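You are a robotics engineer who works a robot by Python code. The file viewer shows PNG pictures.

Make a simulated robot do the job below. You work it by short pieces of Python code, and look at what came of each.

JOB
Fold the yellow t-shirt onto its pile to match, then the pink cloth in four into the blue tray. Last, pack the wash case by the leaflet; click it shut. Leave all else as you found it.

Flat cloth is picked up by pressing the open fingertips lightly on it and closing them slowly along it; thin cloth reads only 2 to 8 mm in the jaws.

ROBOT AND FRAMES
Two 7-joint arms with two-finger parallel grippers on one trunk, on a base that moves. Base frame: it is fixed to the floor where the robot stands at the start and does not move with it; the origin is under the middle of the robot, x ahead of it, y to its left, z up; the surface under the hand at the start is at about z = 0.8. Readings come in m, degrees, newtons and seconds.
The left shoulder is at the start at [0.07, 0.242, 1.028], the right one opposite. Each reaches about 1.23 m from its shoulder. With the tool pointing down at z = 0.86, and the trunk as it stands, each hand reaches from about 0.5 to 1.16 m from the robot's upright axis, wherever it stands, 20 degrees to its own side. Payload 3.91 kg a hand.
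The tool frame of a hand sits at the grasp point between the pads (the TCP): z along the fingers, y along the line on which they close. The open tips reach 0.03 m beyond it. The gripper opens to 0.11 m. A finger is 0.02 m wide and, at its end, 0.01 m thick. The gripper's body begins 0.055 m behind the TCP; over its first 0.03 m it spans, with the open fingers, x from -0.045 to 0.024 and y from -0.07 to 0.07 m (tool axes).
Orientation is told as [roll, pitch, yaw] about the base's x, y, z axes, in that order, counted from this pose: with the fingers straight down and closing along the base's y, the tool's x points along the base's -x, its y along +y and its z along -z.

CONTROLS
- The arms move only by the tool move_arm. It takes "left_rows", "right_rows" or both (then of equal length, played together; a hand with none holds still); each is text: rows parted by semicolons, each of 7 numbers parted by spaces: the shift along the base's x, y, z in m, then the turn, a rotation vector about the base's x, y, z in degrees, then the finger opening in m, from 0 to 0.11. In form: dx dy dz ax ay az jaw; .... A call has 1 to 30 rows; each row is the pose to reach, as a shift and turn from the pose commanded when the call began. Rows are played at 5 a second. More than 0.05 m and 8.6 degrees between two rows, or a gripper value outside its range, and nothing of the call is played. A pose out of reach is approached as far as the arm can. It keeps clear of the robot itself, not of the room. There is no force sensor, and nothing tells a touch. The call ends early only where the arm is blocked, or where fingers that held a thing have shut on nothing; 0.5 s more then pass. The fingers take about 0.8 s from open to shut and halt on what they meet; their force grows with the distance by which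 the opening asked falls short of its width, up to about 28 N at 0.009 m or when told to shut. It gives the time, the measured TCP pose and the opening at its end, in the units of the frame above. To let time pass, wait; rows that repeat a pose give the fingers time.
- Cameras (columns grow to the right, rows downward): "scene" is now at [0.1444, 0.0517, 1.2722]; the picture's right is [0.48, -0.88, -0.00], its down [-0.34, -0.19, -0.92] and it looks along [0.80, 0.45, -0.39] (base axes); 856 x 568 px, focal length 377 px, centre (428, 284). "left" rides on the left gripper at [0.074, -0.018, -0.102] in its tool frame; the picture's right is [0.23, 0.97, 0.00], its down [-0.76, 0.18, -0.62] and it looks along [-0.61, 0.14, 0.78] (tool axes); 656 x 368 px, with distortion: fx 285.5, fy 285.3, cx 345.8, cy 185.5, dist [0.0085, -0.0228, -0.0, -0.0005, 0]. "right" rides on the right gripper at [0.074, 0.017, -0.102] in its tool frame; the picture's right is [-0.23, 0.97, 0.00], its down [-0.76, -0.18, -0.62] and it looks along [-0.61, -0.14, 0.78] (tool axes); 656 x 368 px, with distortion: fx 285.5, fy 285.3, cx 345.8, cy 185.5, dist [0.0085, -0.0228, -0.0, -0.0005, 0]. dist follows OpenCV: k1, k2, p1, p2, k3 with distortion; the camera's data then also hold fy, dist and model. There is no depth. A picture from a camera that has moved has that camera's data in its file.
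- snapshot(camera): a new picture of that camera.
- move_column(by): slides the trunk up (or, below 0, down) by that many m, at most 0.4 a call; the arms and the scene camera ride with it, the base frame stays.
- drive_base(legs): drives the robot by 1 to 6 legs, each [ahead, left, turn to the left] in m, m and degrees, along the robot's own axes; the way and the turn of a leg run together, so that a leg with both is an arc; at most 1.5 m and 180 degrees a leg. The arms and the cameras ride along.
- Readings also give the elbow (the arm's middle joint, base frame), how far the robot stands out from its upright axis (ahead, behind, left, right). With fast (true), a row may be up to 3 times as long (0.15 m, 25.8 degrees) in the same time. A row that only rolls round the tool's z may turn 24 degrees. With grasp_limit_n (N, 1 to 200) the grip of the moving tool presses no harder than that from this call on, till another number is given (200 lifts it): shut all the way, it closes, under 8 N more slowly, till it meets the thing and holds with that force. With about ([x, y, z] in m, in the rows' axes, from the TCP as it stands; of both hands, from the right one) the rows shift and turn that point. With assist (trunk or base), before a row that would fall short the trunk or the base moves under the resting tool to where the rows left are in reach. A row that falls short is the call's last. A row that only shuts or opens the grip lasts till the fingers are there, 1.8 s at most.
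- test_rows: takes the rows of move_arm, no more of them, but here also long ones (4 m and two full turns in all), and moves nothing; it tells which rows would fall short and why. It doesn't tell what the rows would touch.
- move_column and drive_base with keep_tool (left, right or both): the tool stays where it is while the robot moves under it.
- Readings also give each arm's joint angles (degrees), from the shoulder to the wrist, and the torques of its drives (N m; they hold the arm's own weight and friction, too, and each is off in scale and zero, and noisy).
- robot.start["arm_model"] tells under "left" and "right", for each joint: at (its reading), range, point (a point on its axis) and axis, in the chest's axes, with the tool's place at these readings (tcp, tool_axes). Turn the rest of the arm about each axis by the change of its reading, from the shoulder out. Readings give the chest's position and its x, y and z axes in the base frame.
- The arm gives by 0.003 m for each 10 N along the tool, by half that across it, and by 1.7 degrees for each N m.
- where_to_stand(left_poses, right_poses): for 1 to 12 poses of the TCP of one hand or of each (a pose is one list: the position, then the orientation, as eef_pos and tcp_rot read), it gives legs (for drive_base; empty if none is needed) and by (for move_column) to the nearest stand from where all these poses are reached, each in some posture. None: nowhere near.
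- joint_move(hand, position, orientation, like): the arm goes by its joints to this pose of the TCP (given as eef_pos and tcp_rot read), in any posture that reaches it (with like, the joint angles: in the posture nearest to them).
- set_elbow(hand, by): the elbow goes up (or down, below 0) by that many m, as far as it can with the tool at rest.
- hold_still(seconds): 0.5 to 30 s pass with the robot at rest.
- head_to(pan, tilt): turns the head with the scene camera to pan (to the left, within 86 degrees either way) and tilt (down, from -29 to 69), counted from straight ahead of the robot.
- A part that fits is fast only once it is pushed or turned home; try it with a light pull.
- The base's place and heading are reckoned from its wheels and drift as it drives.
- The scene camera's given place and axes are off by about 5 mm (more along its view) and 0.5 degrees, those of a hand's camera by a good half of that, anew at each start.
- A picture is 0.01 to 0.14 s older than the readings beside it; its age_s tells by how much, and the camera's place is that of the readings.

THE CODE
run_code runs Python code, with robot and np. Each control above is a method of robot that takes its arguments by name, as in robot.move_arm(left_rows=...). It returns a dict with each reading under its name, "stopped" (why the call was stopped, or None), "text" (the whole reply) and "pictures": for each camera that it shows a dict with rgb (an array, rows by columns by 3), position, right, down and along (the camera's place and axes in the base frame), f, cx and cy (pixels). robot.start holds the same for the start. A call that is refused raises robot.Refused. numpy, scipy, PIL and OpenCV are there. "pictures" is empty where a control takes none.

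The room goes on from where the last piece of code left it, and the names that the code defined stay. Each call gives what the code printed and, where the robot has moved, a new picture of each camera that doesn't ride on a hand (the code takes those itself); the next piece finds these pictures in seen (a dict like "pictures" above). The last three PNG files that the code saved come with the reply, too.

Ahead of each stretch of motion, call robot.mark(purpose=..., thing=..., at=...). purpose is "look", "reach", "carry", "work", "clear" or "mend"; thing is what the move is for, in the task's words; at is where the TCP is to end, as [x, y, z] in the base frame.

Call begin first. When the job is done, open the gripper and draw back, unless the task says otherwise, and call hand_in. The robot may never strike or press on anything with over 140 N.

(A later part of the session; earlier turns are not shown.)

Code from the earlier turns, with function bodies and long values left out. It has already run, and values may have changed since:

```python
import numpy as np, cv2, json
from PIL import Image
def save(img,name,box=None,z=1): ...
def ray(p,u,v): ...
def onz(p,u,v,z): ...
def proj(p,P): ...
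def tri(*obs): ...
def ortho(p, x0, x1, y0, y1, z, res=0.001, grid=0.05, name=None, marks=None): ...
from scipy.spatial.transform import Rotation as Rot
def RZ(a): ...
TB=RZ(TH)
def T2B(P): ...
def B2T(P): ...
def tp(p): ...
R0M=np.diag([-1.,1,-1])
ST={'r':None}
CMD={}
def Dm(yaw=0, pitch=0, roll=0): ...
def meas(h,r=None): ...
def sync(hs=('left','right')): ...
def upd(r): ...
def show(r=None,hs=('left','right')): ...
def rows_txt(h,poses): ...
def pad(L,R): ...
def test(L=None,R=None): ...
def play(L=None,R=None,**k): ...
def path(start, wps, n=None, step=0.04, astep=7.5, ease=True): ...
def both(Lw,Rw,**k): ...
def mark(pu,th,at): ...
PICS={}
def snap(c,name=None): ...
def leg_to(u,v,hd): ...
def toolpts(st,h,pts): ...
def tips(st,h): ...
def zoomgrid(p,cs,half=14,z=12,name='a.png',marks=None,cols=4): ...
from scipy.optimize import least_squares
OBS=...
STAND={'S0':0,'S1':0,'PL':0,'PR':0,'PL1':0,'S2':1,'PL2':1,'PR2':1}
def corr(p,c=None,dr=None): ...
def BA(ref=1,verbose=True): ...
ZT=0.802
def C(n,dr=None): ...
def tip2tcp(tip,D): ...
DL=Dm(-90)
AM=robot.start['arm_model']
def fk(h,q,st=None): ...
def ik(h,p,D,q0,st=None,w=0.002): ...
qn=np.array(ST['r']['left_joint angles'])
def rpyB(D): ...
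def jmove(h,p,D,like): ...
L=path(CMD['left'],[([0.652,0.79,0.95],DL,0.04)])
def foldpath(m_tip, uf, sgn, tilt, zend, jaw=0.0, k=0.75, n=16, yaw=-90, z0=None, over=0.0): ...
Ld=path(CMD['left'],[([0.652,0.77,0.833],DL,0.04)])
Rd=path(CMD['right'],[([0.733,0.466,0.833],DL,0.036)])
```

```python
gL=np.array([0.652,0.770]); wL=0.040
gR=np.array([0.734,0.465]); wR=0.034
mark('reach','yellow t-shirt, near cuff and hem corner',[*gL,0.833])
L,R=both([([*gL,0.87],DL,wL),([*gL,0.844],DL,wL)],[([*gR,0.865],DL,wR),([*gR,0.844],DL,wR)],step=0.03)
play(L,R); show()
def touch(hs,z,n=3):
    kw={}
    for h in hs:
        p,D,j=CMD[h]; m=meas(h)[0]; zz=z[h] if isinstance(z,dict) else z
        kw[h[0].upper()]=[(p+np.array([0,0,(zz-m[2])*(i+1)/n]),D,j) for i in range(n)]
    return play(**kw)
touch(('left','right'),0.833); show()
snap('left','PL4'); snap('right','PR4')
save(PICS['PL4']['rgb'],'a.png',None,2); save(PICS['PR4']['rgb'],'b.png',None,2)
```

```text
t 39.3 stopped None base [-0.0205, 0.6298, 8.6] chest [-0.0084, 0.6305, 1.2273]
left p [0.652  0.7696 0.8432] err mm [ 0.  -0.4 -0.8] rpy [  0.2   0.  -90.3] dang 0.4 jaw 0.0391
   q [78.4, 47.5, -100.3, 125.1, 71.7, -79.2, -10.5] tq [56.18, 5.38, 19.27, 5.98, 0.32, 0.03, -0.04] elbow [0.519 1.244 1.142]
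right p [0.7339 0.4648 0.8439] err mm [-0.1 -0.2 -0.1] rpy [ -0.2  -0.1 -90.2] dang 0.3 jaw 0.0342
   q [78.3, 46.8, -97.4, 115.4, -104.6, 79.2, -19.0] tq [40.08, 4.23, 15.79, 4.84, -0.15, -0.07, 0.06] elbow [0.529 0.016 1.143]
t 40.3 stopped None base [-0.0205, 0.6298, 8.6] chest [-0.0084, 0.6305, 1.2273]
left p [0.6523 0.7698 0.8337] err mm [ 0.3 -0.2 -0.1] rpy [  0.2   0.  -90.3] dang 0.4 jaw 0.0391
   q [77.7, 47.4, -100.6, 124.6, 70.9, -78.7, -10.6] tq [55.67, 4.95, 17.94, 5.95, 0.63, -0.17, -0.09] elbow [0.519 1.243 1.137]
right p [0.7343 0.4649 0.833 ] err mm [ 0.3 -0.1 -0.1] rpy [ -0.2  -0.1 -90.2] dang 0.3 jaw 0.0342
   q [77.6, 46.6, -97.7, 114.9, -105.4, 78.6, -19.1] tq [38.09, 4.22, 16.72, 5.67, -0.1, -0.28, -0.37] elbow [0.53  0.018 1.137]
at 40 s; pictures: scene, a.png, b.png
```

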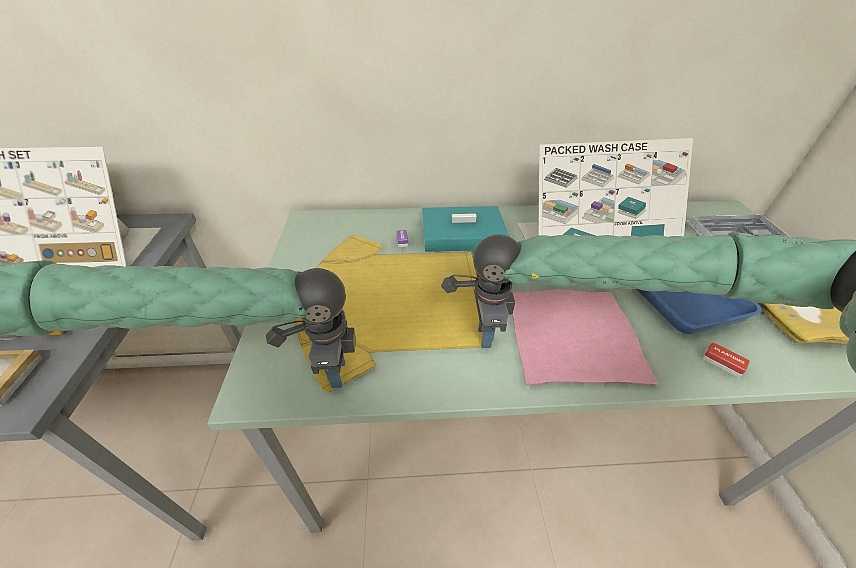

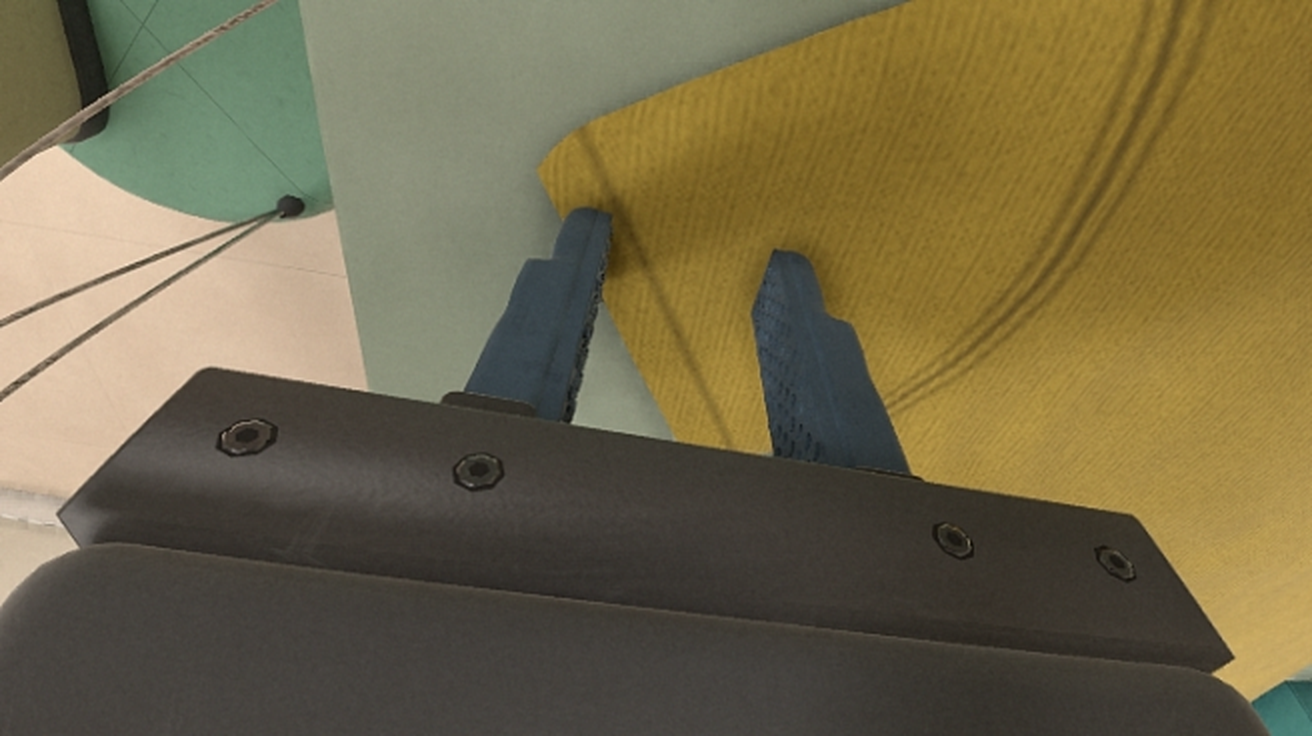

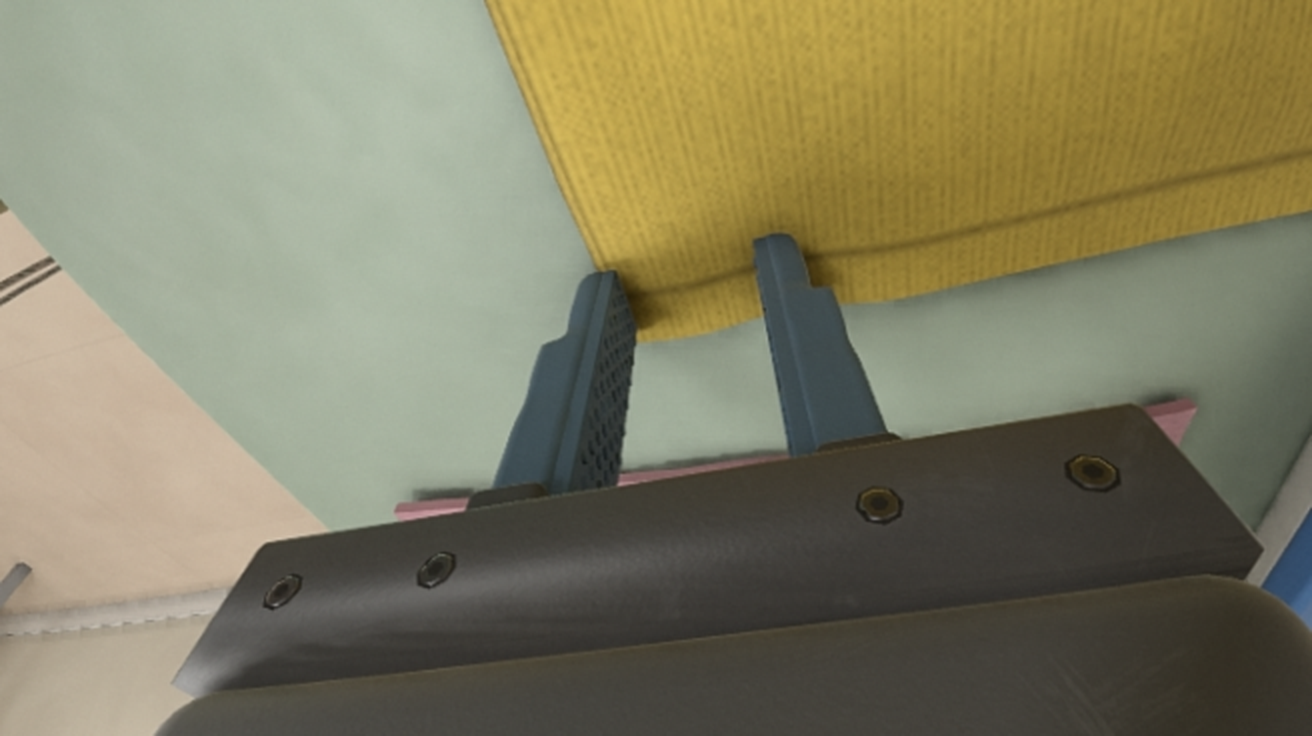

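```python
mark('work','yellow t-shirt, pinch near side',[*gL,0.831])
touch(('left','right'),0.831,n=2); show()
snap('left','PL4'); snap('right','PR4')
save(PICS['PL4']['rgb'],'a.png',(230,40,500,230),4); save(PICS['PR4']['rgb'],'b.png',(230,40,500,230),4)
```

```text
t 40.9 stopped None base [-0.0205, 0.6298, 8.6] chest [-0.0091, 0.6303, 1.2274]
left p [0.6522 0.7697 0.8326] err mm [ 0.2 -0.3  1.5] rpy [  0.2  -0.1 -90.3] dang 0.4 jaw 0.0391
   q [77.5, 47.3, -100.6, 124.4, 70.9, -78.6, -10.7] tq [50.77, 3.58, 16.32, 4.75, 0.28, 0.04, 0.07] elbow [0.519 1.243 1.137]
right p [0.7342 0.4649 0.8324] err mm [ 0.2 -0.1  1.3] rpy [ -0.1  -0.1 -90.2] dang 0.2 jaw 0.0342
   q [77.5, 46.6, -97.7, 114.8, -105.5, 78.6, -19.1] tq [37.86, 4.06, 12.72, 1.41, 0.11, -0.01, 0.01] elbow [0.53  0.018 1.137]
at 41 s; pictures: scene, a.png, b.png
```

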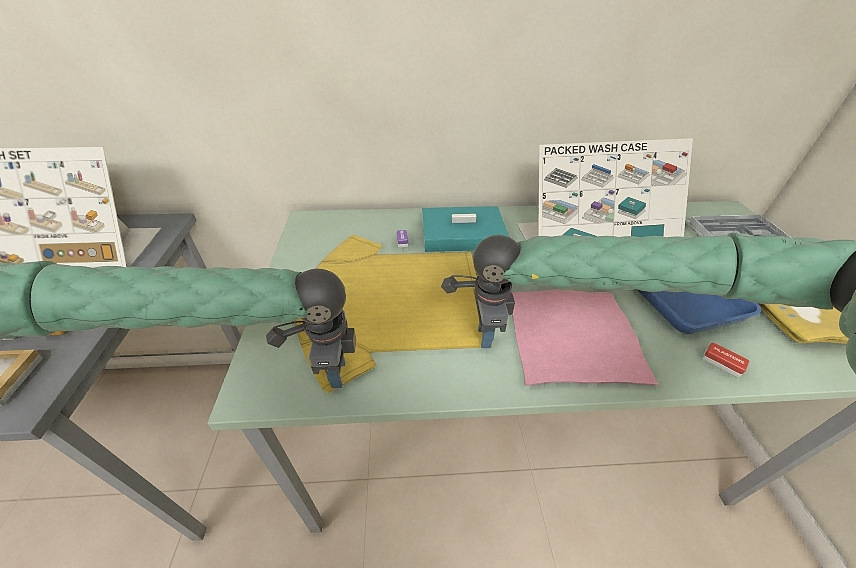

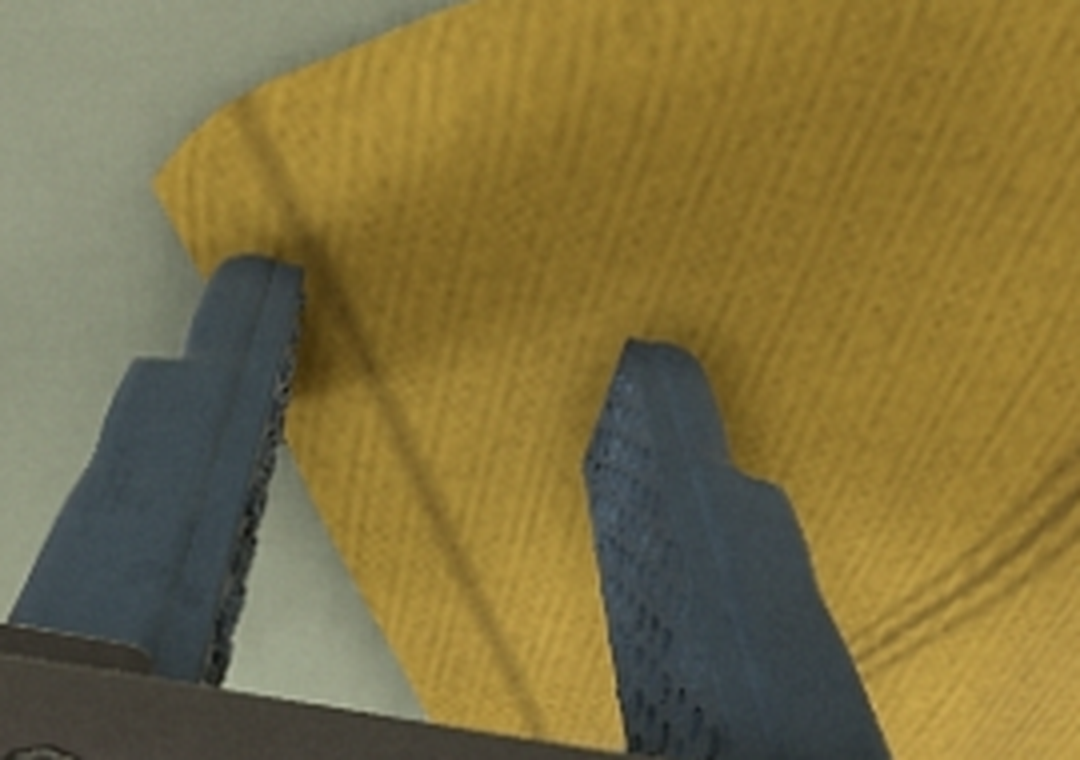

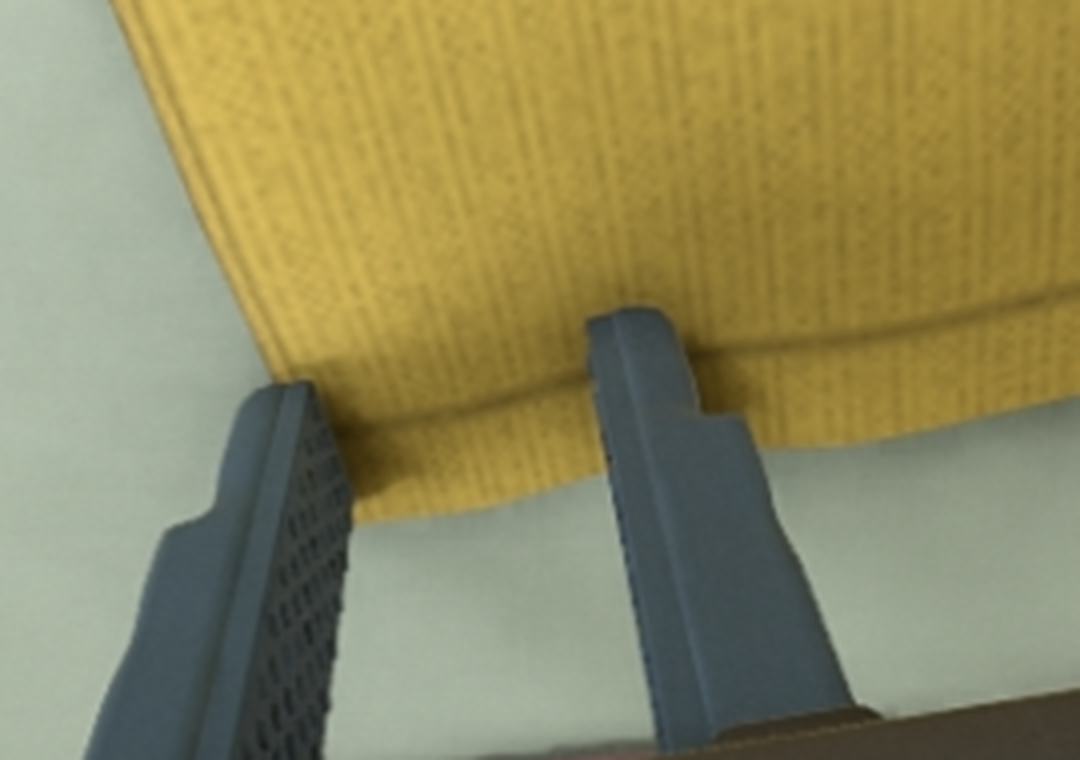

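```python
def closing(h,dirv,n=7,frac=1.0):
    p,D,j=CMD[h]; out=[]
    for i in range(1,n+1):
        jj=j*(1-i/n); out.append((p+np.array(dirv)*frac*(j-max(jj,0.005))/2,D,jj))
    return out+[out[-1]]*2
play(closing('left',[1,0,0]),closing('right',[1,0,0])); show()
snap('left','PL5'); snap('right','PR5')
save(PICS['PL5']['rgb'],'a.png',(200,20,530,250),3.5); save(PICS['PR5']['rgb'],'b.png',(200,20,530,250),3.5)
```

```text
t 48.1 stopped None base [-0.0205, 0.6298, 8.6] chest [-0.0094, 0.6303, 1.2276]
left p [0.6695 0.769  0.8325] err mm [ 0.  -1.   1.4] rpy [  0.2  -0.3 -90. ] dang 0.4 jaw 0.0034
   q [77.6, 46.7, -100.0, 122.3, 71.7, -78.4, -12.0] tq [52.12, 5.63, 15.6, 5.11, 0.21, 0.17, 0.03] elbow [0.523 1.239 1.137]
right p [0.7486 0.4654 0.8324] err mm [0.1 0.4 1.3] rpy [  0.   -0.2 -90.1] dang 0.2 jaw 0.0053
   q [78.1, 45.8, -98.1, 112.9, -104.9, 78.2, -20.4] tq [38.81, 3.5, 13.43, 3.5, -0.23, 0.03, 0.12] elbow [0.535 0.023 1.14 ]
at 48 s; pictures: scene, a.png, b.png
```

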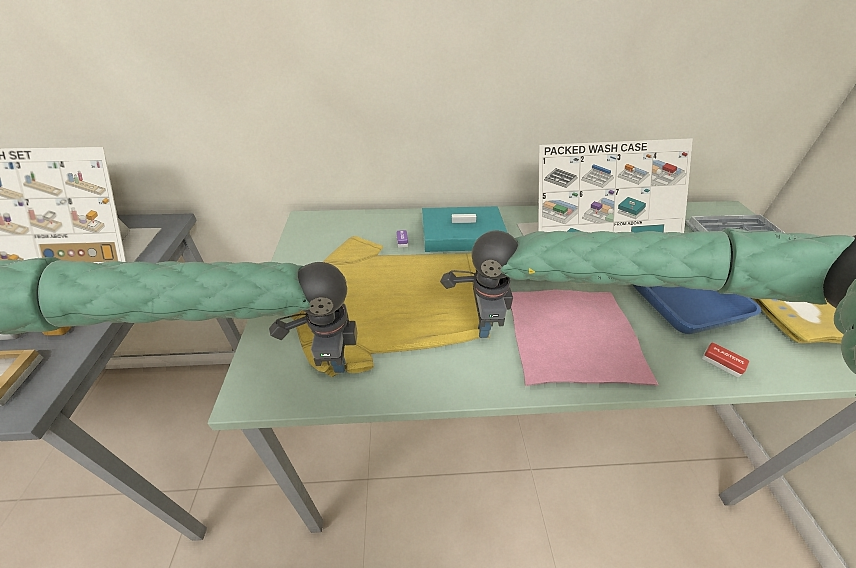

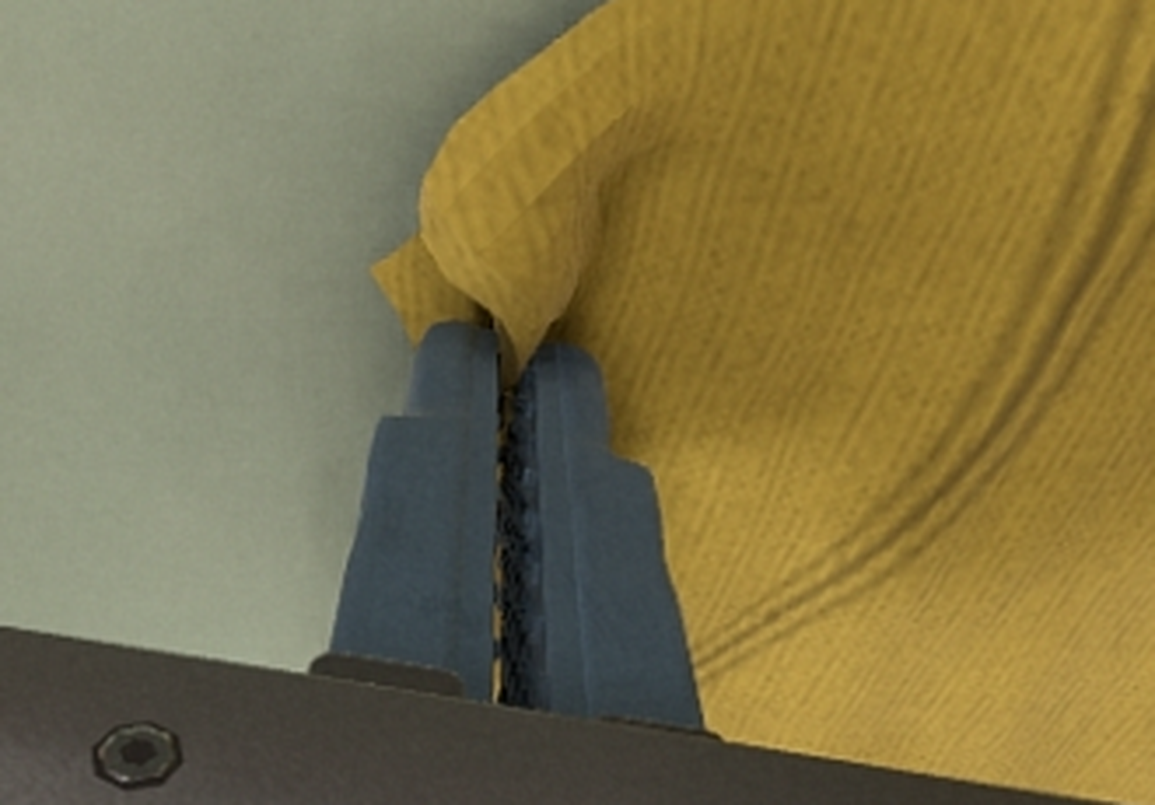

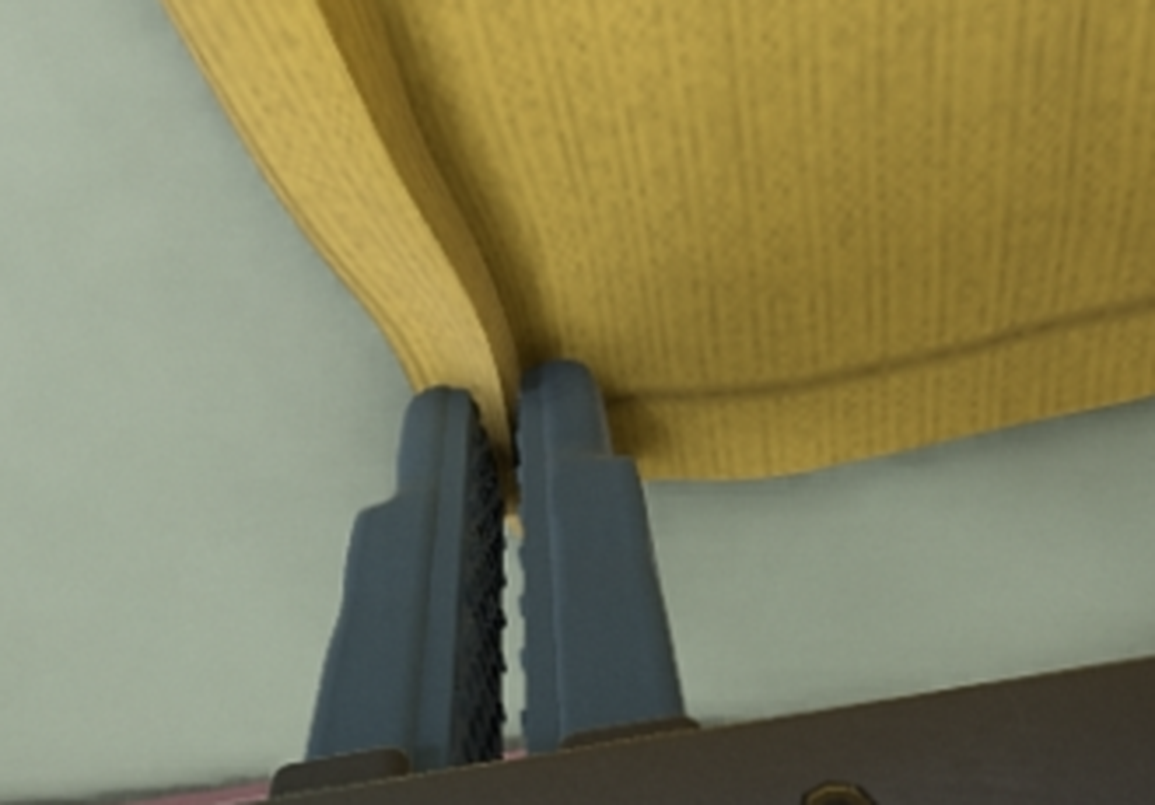

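```python
L=foldpath([0.6695,0.770],0.785,1,30,0.820,k=0.75,n=18); R=foldpath([0.7486,0.465],0.785,1,30,0.822,k=0.95,n=18,over=0.003)
mark('work','yellow t-shirt, fold near side in',L[-1][0])
if test(L,R): play(L,R)
show()
def look3(tag,box=None):
    snap('left','PL'+tag); snap('right','PR'+tag); snap('scene','S'+tag)
    Image.fromarray(np.vstack([cv2.resize(PICS[c+tag]['rgb'],None,fx=1.6,fy=1.6,interpolation=cv2.INTER_CUBIC) for c in('PL','PR')])).save('a.png')
look3('6')
save(PICS['S6']['rgb'],'b.png',(270,200,560,410),4.5)
```

```text
test: every row is in reach
t 52.2 stopped None base [-0.0205, 0.6298, 8.6] chest [-0.0049, 0.6305, 1.2272]
left p [0.9161 0.769  0.8453] err mm [ 0.6 -1.  -0.7] rpy [-29.7   0.1 -90.1] dang 0.3 jaw 0.0034
   q [79.2, 27.2, -94.7, 71.0, 104.0, -98.9, -46.1] tq [78.71, 2.78, 20.34, 3.19, 0.9, -0.71, -0.33] elbow [0.625 1.085 1.132]
right p [0.8402 0.4642 0.8472] err mm [ 0.8 -0.8 -0.8] rpy [-30.    0.  -90.1] dang 0.1 jaw 0.0053
   q [78.3, 35.3, -94.5, 85.8, -76.0, 96.6, -38.9] tq [49.68, 2.99, 18.35, 3.27, 0.33, 0.22, -0.11] elbow [0.594 0.102 1.131]
at 52 s; pictures: scene, a.png, b.png
```

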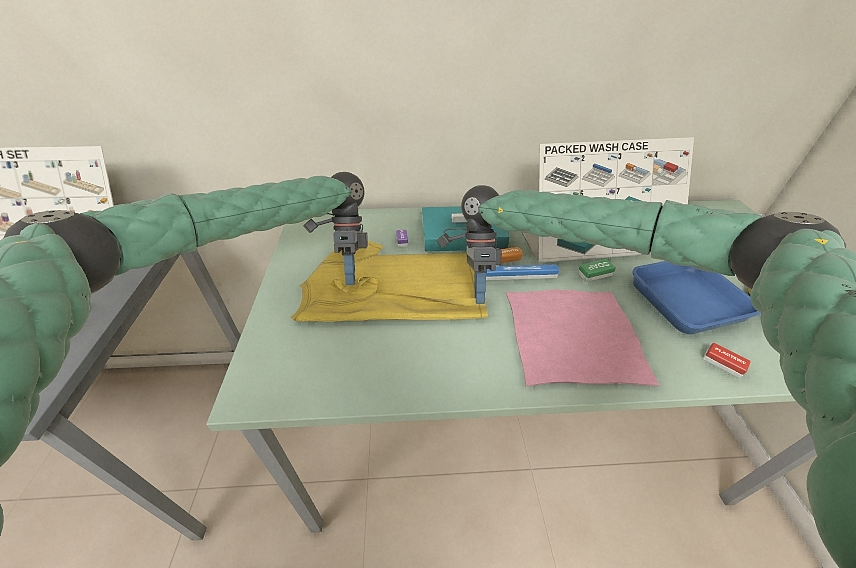

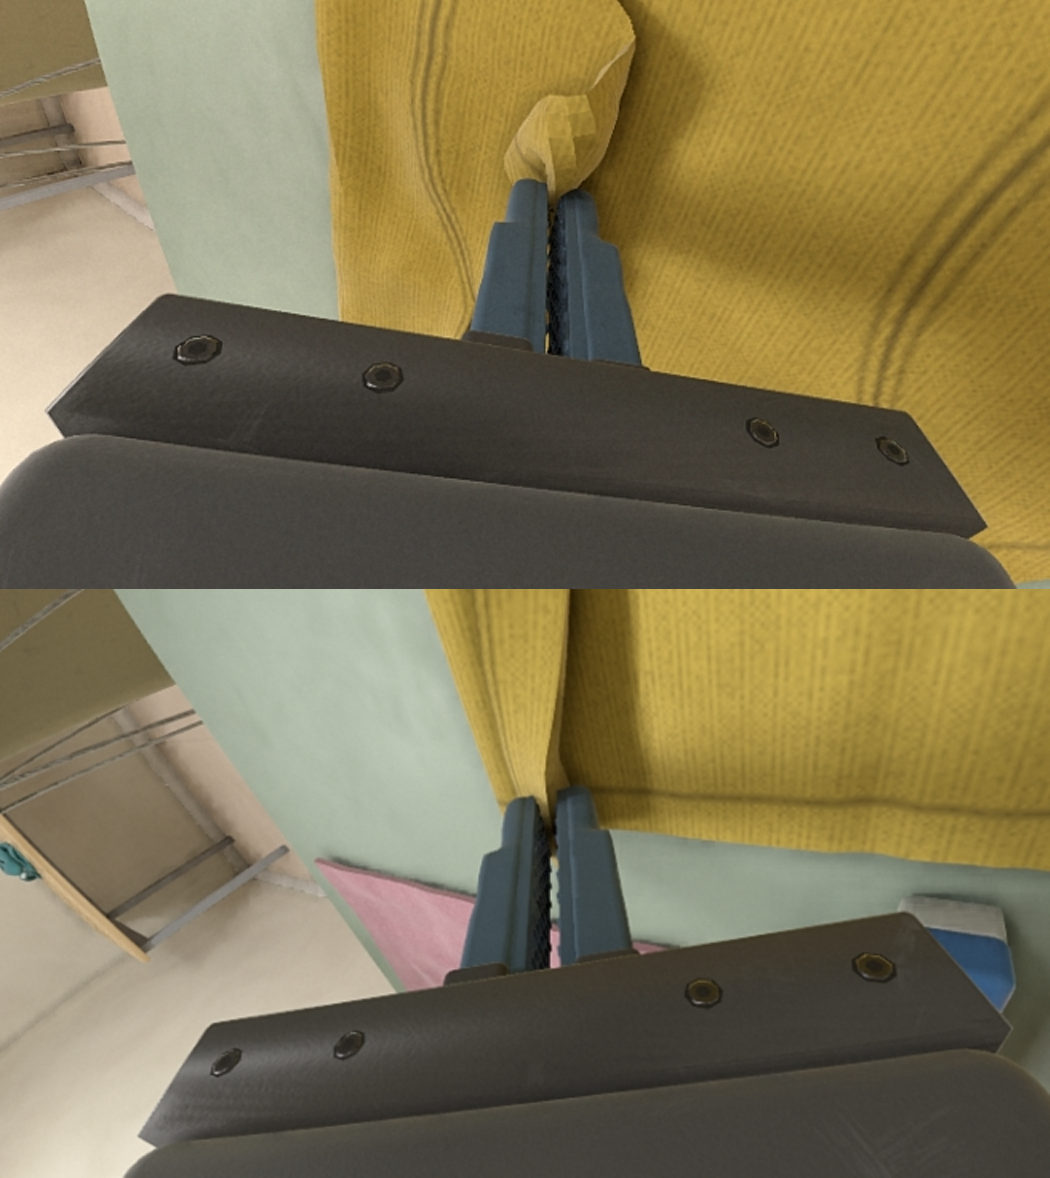

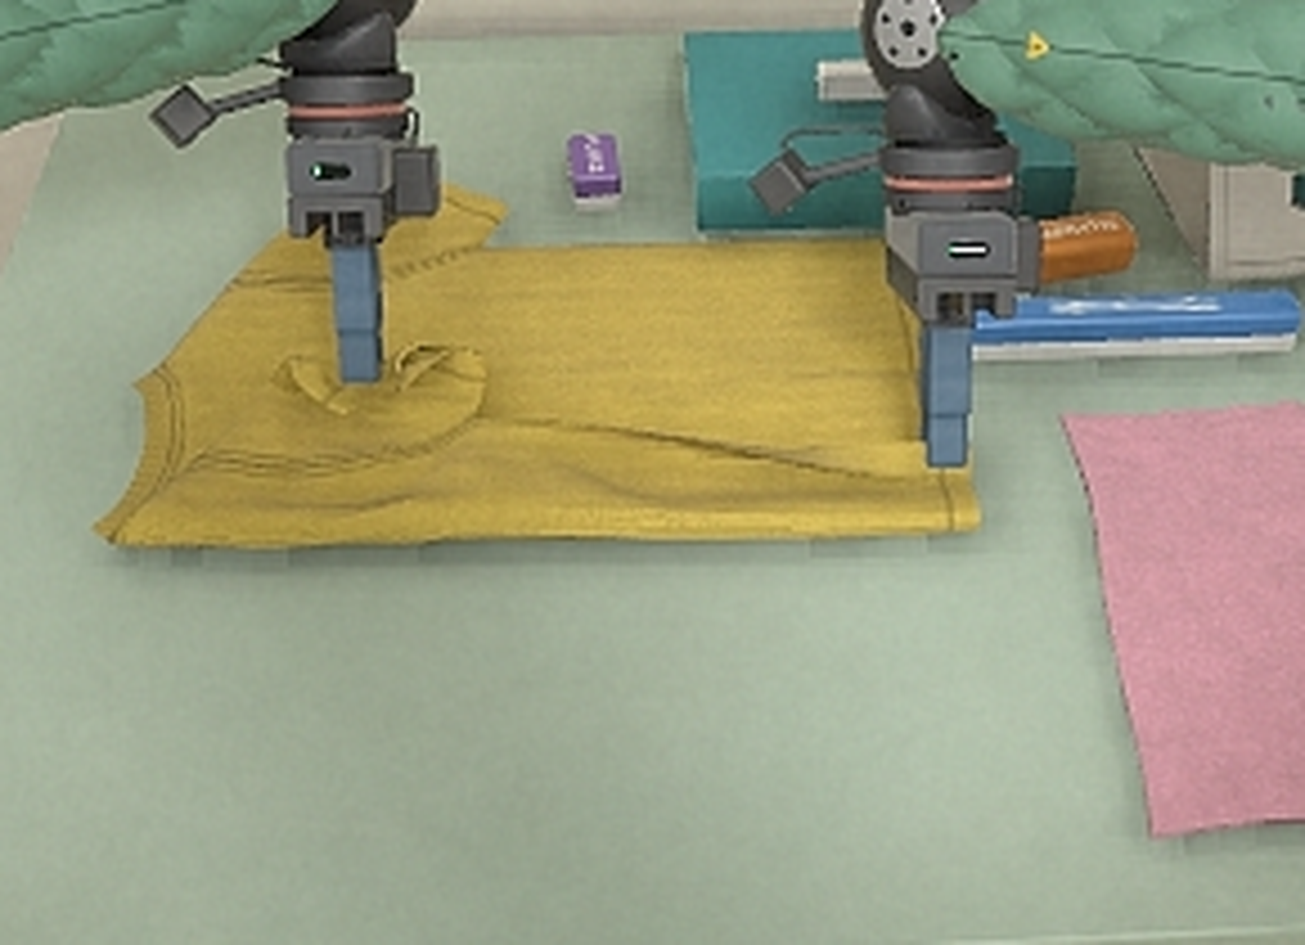

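```python
ortho(C('S6'),0.72,1.16,0.40,0.96,0.807,res=0.00045,grid=0.02,name='a.png');
```

```text
at 52 s; pictures: a.png
```

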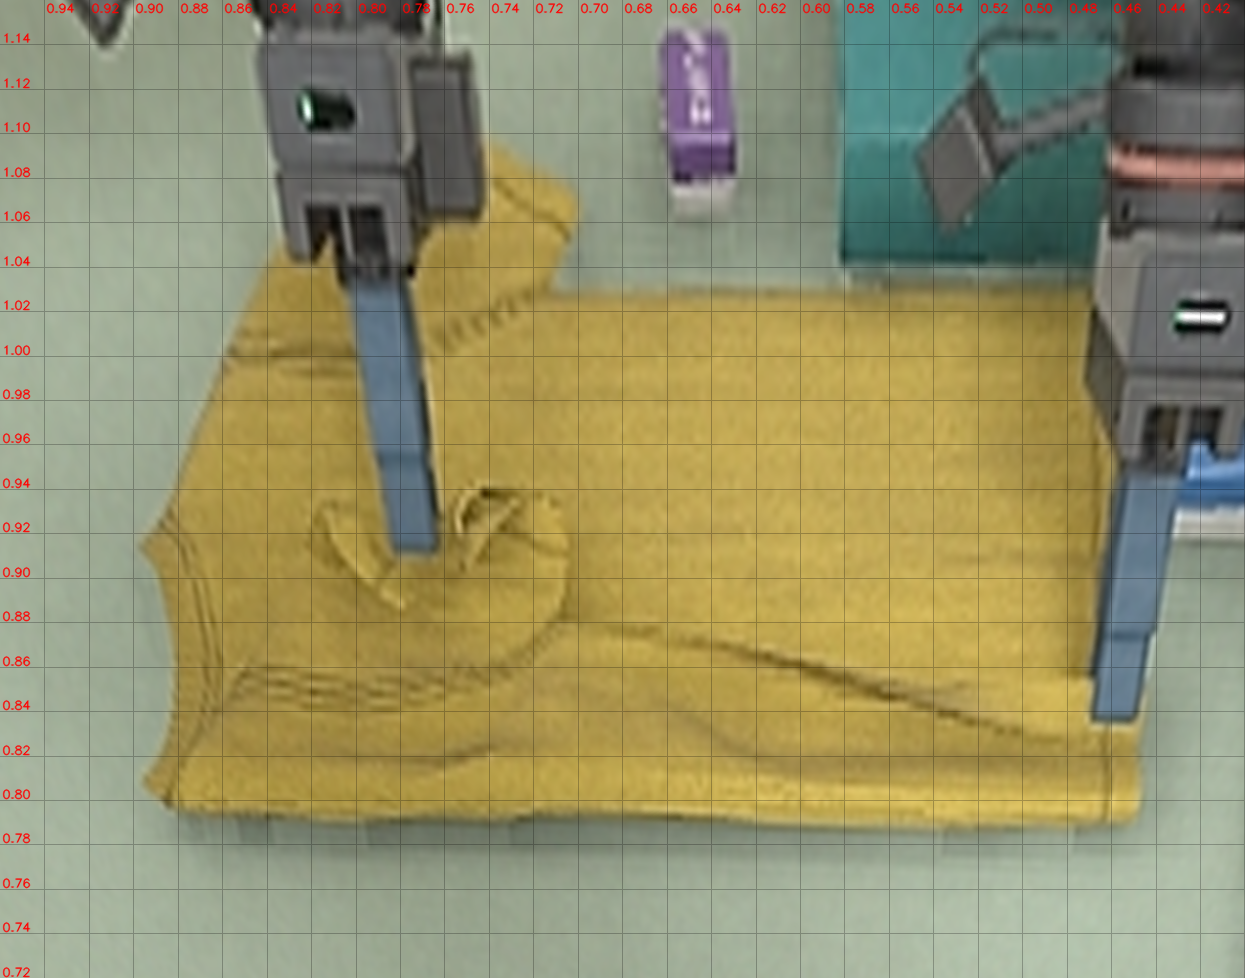

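```python
def rel(h,d,D=None,j=None):
    p,D0,j0=CMD[h]; return (p+np.array(d,float),D0 if D is None else D,j0 if j is None else j)
L,R=both([rel('left',[-0.014,0,0.010]),rel('left',[-0.030,0,0.001])],[rel('right',[-0.005,0,0.002]),rel('right',[-0.010,0,0.0])],n=5)
mark('work','yellow t-shirt, fold near side in',L[-1][0])
play(L,R); show(); look3('7')
ortho(C('S7'),0.72,1.16,0.40,0.96,0.807,res=0.00045,grid=0.02,name='b.png');
```

```text
t 53.8 stopped None base [-0.0205, 0.6298, 8.6] chest [-0.0055, 0.6305, 1.227]
left p [0.8858 0.7691 0.8466] err mm [ 0.3 -0.9 -0.4] rpy [-29.7   0.1 -90.2] dang 0.4 jaw 0.003
   q [79.4, 29.7, -95.4, 76.9, 104.5, -97.5, -43.0] tq [78.05, 1.25, 21.7, 1.86, 0.99, -0.43, -0.04] elbow [0.616 1.106 1.135]
right p [0.8301 0.4643 0.8479] err mm [ 0.7 -0.7 -0.1] rpy [-29.9   0.  -90.1] dang 0.1 jaw 0.0053
   q [78.7, 36.0, -95.3, 87.4, -75.6, 95.8, -38.1] tq [48.37, 2.45, 16.01, 2.49, 0.27, 0.16, 0.0] elbow [0.592 0.098 1.135]
at 54 s; pictures: scene, a.png, b.png
```

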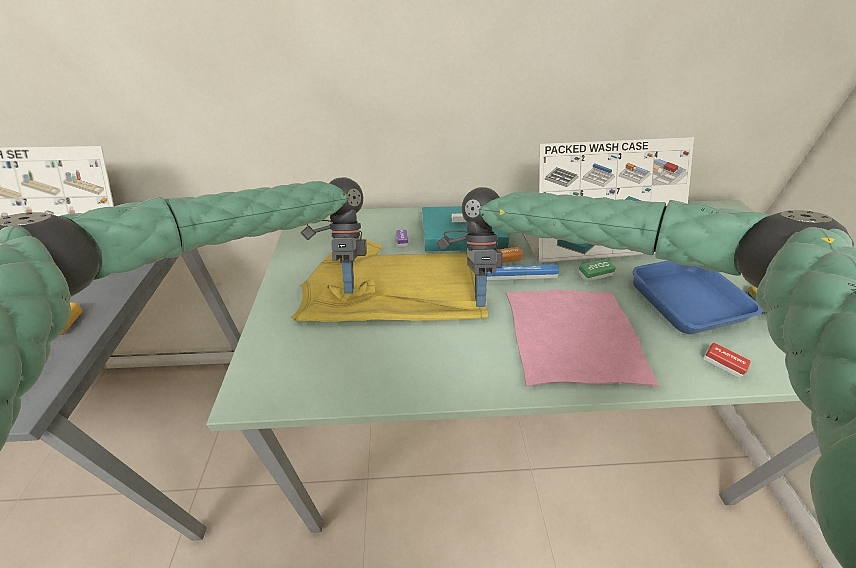

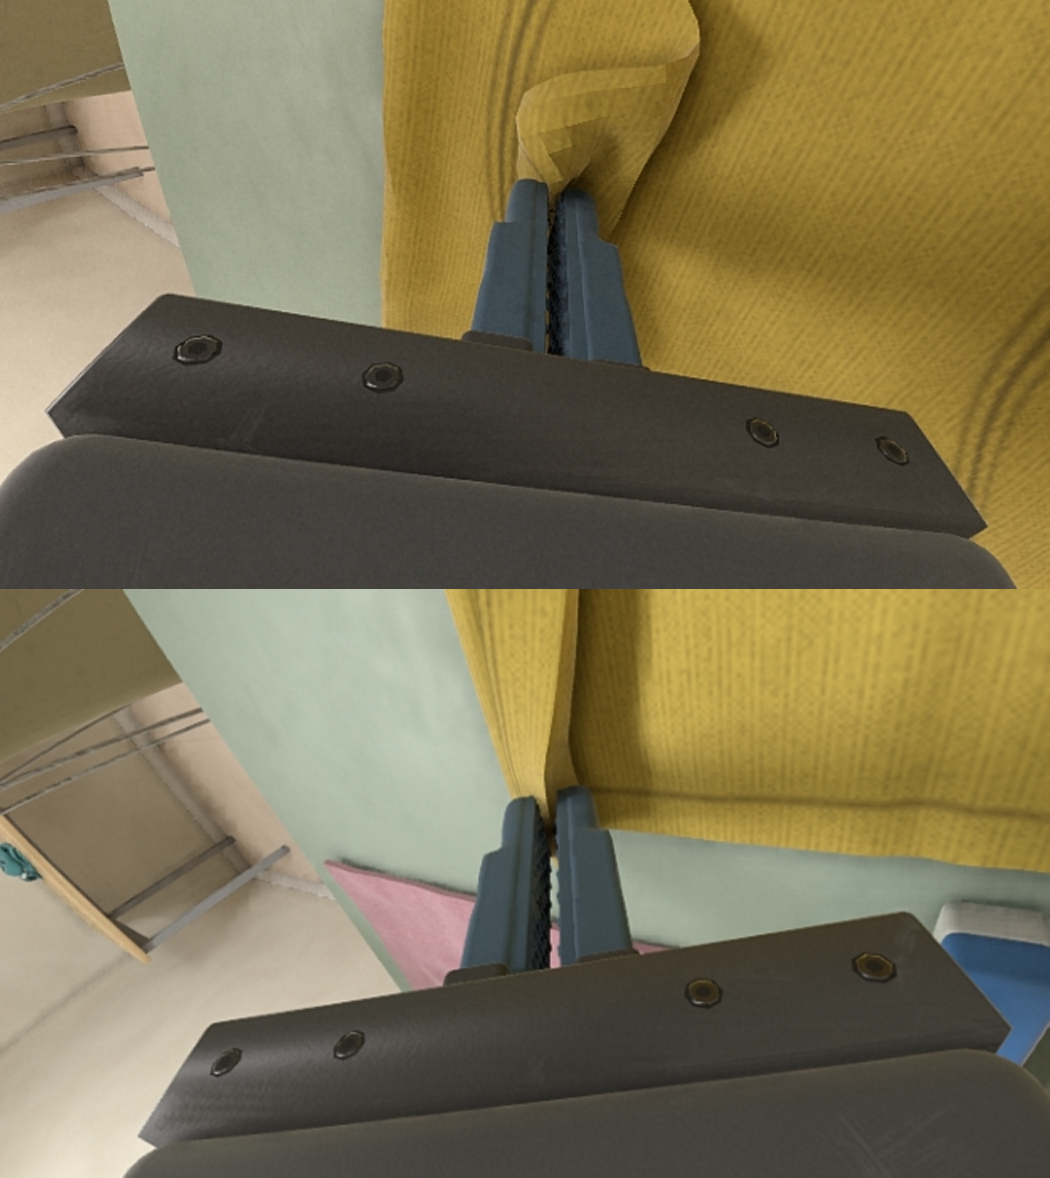

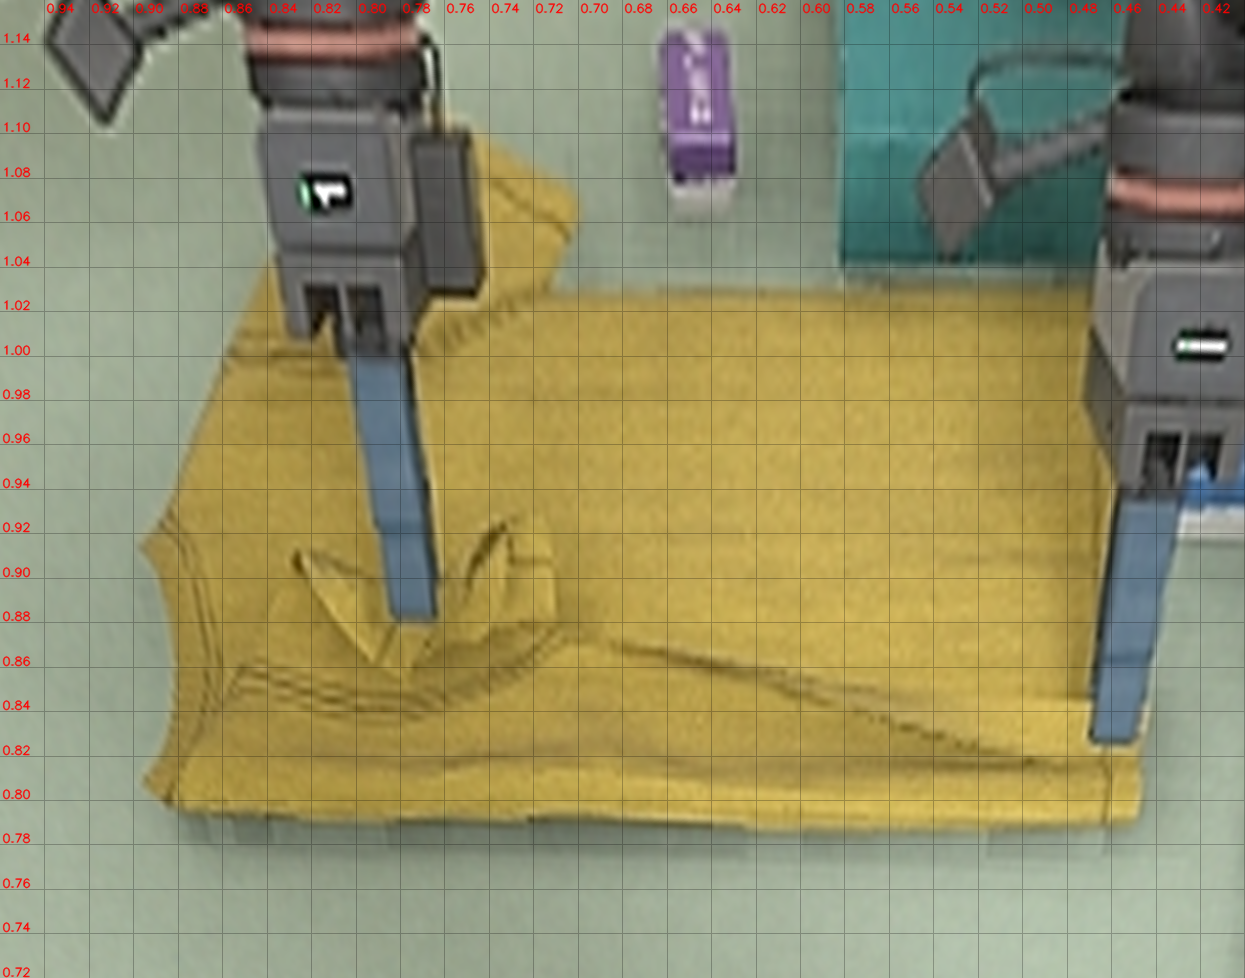

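```python
a=[ortho(C(n),0.60,0.92,0.68,0.90,0.806,res=0.0005,grid=0.02) for n in('PL3','PL4','PL5')]
Image.fromarray(np.hstack(a)).save('a.png')
a=[ortho(C(n),0.68,1.0,0.38,0.60,0.806,res=0.0005,grid=0.02) for n in('PR4','PR5','PR7')]
Image.fromarray(np.hstack(a)).save('b.png')
```

```text
at 54 s; pictures: a.png, b.png
```

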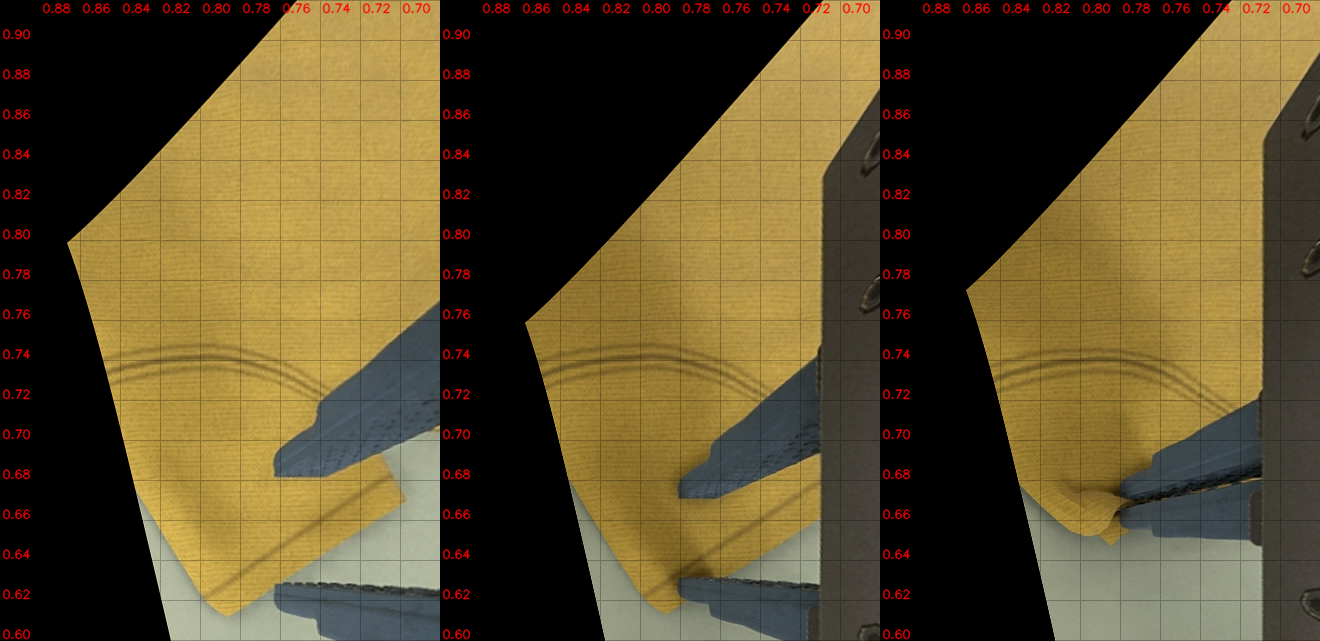

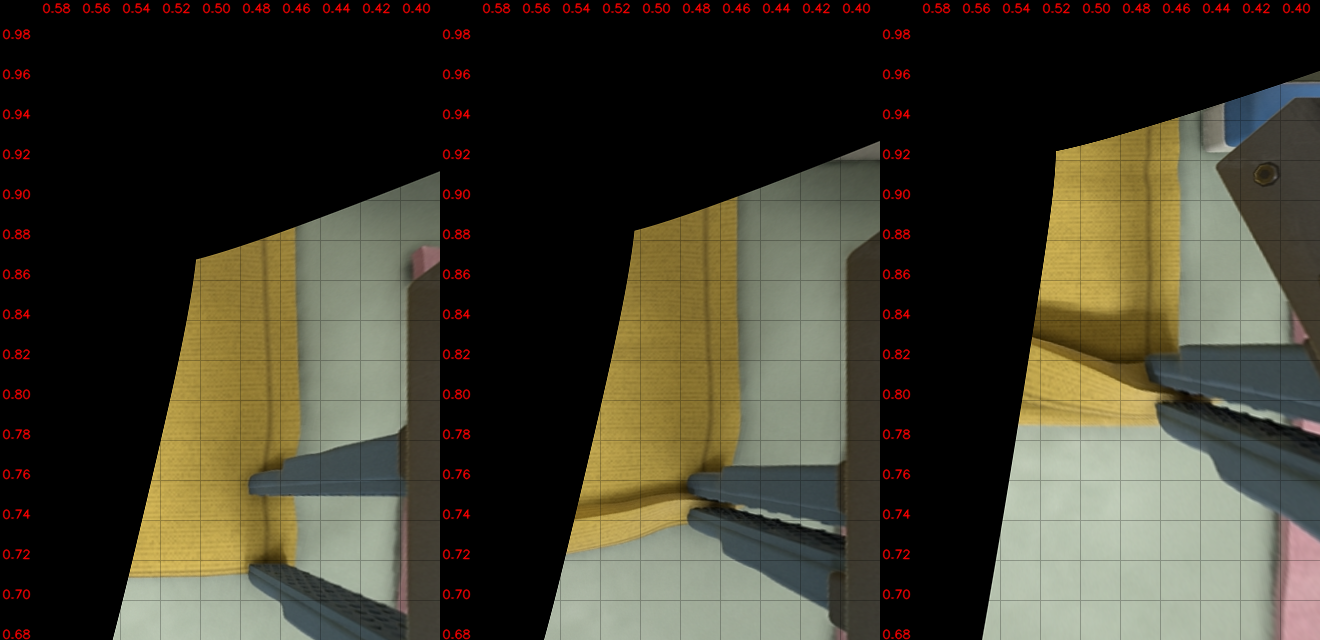

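```python
def tw(u,v,z,tilt=0,yaw=-90,j=0.0,roll=0):
    D=Dm(yaw,tilt,roll); return (tip2tcp([u,v,z],D),D,j)
L1,R1=both([tw(0.835,0.77,0.872,24),tw(0.785,0.77,0.898,16),tw(0.742,0.77,0.890,10)],
           [tw(0.802,0.465,0.832,24),tw(0.785,0.465,0.836,16),tw(0.768,0.465,0.833,10)],n=9)
L2=path(L1[-1],[tw(0.785,0.77,0.885,17),tw(0.832,0.77,0.858,25),tw(0.868,0.77,0.820,30)],n=10)
R2=path(R1[-1],[tw(0.784,0.465,0.833,17),tw(0.799,0.465,0.828,25),tw(0.810,0.465,0.821,30)],n=10)
mark('mend','yellow t-shirt, near crease too deep',L2[-1][0])
if test(L1+L2,R1+R2): play(L1+L2,R1+R2)
show(); look3('8')
ortho(C('S8'),0.72,1.16,0.40,0.96,0.807,res=0.00045,grid=0.02,name='b.png');
```

```text
test: every row is in reach
t 58.1 stopped None base [-0.0205, 0.6298, 8.6] chest [-0.0052, 0.6305, 1.2269]
left p [0.8836 0.7685 0.8451] err mm [ 0.6 -1.5 -0.9] rpy [-29.6   0.1 -90. ] dang 0.4 jaw 0.003
   q [79.3, 29.9, -95.4, 77.4, 104.5, -97.2, -42.6] tq [78.17, 2.51, 21.06, 2.33, 0.83, -0.5, 0.1] elbow [0.615 1.108 1.134]
right p [0.825  0.4645 0.846 ] err mm [-0.  -0.5 -1. ] rpy [-30.   -0.2 -90.2] dang 0.3 jaw 0.0053
   q [78.4, 36.3, -95.1, 88.2, -75.9, 95.9, -37.5] tq [48.8, 5.7, 16.05, 1.28, 0.28, 0.27, -0.01] elbow [0.589 0.095 1.132]
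at 58 s; pictures: scene, a.png, b.png
```

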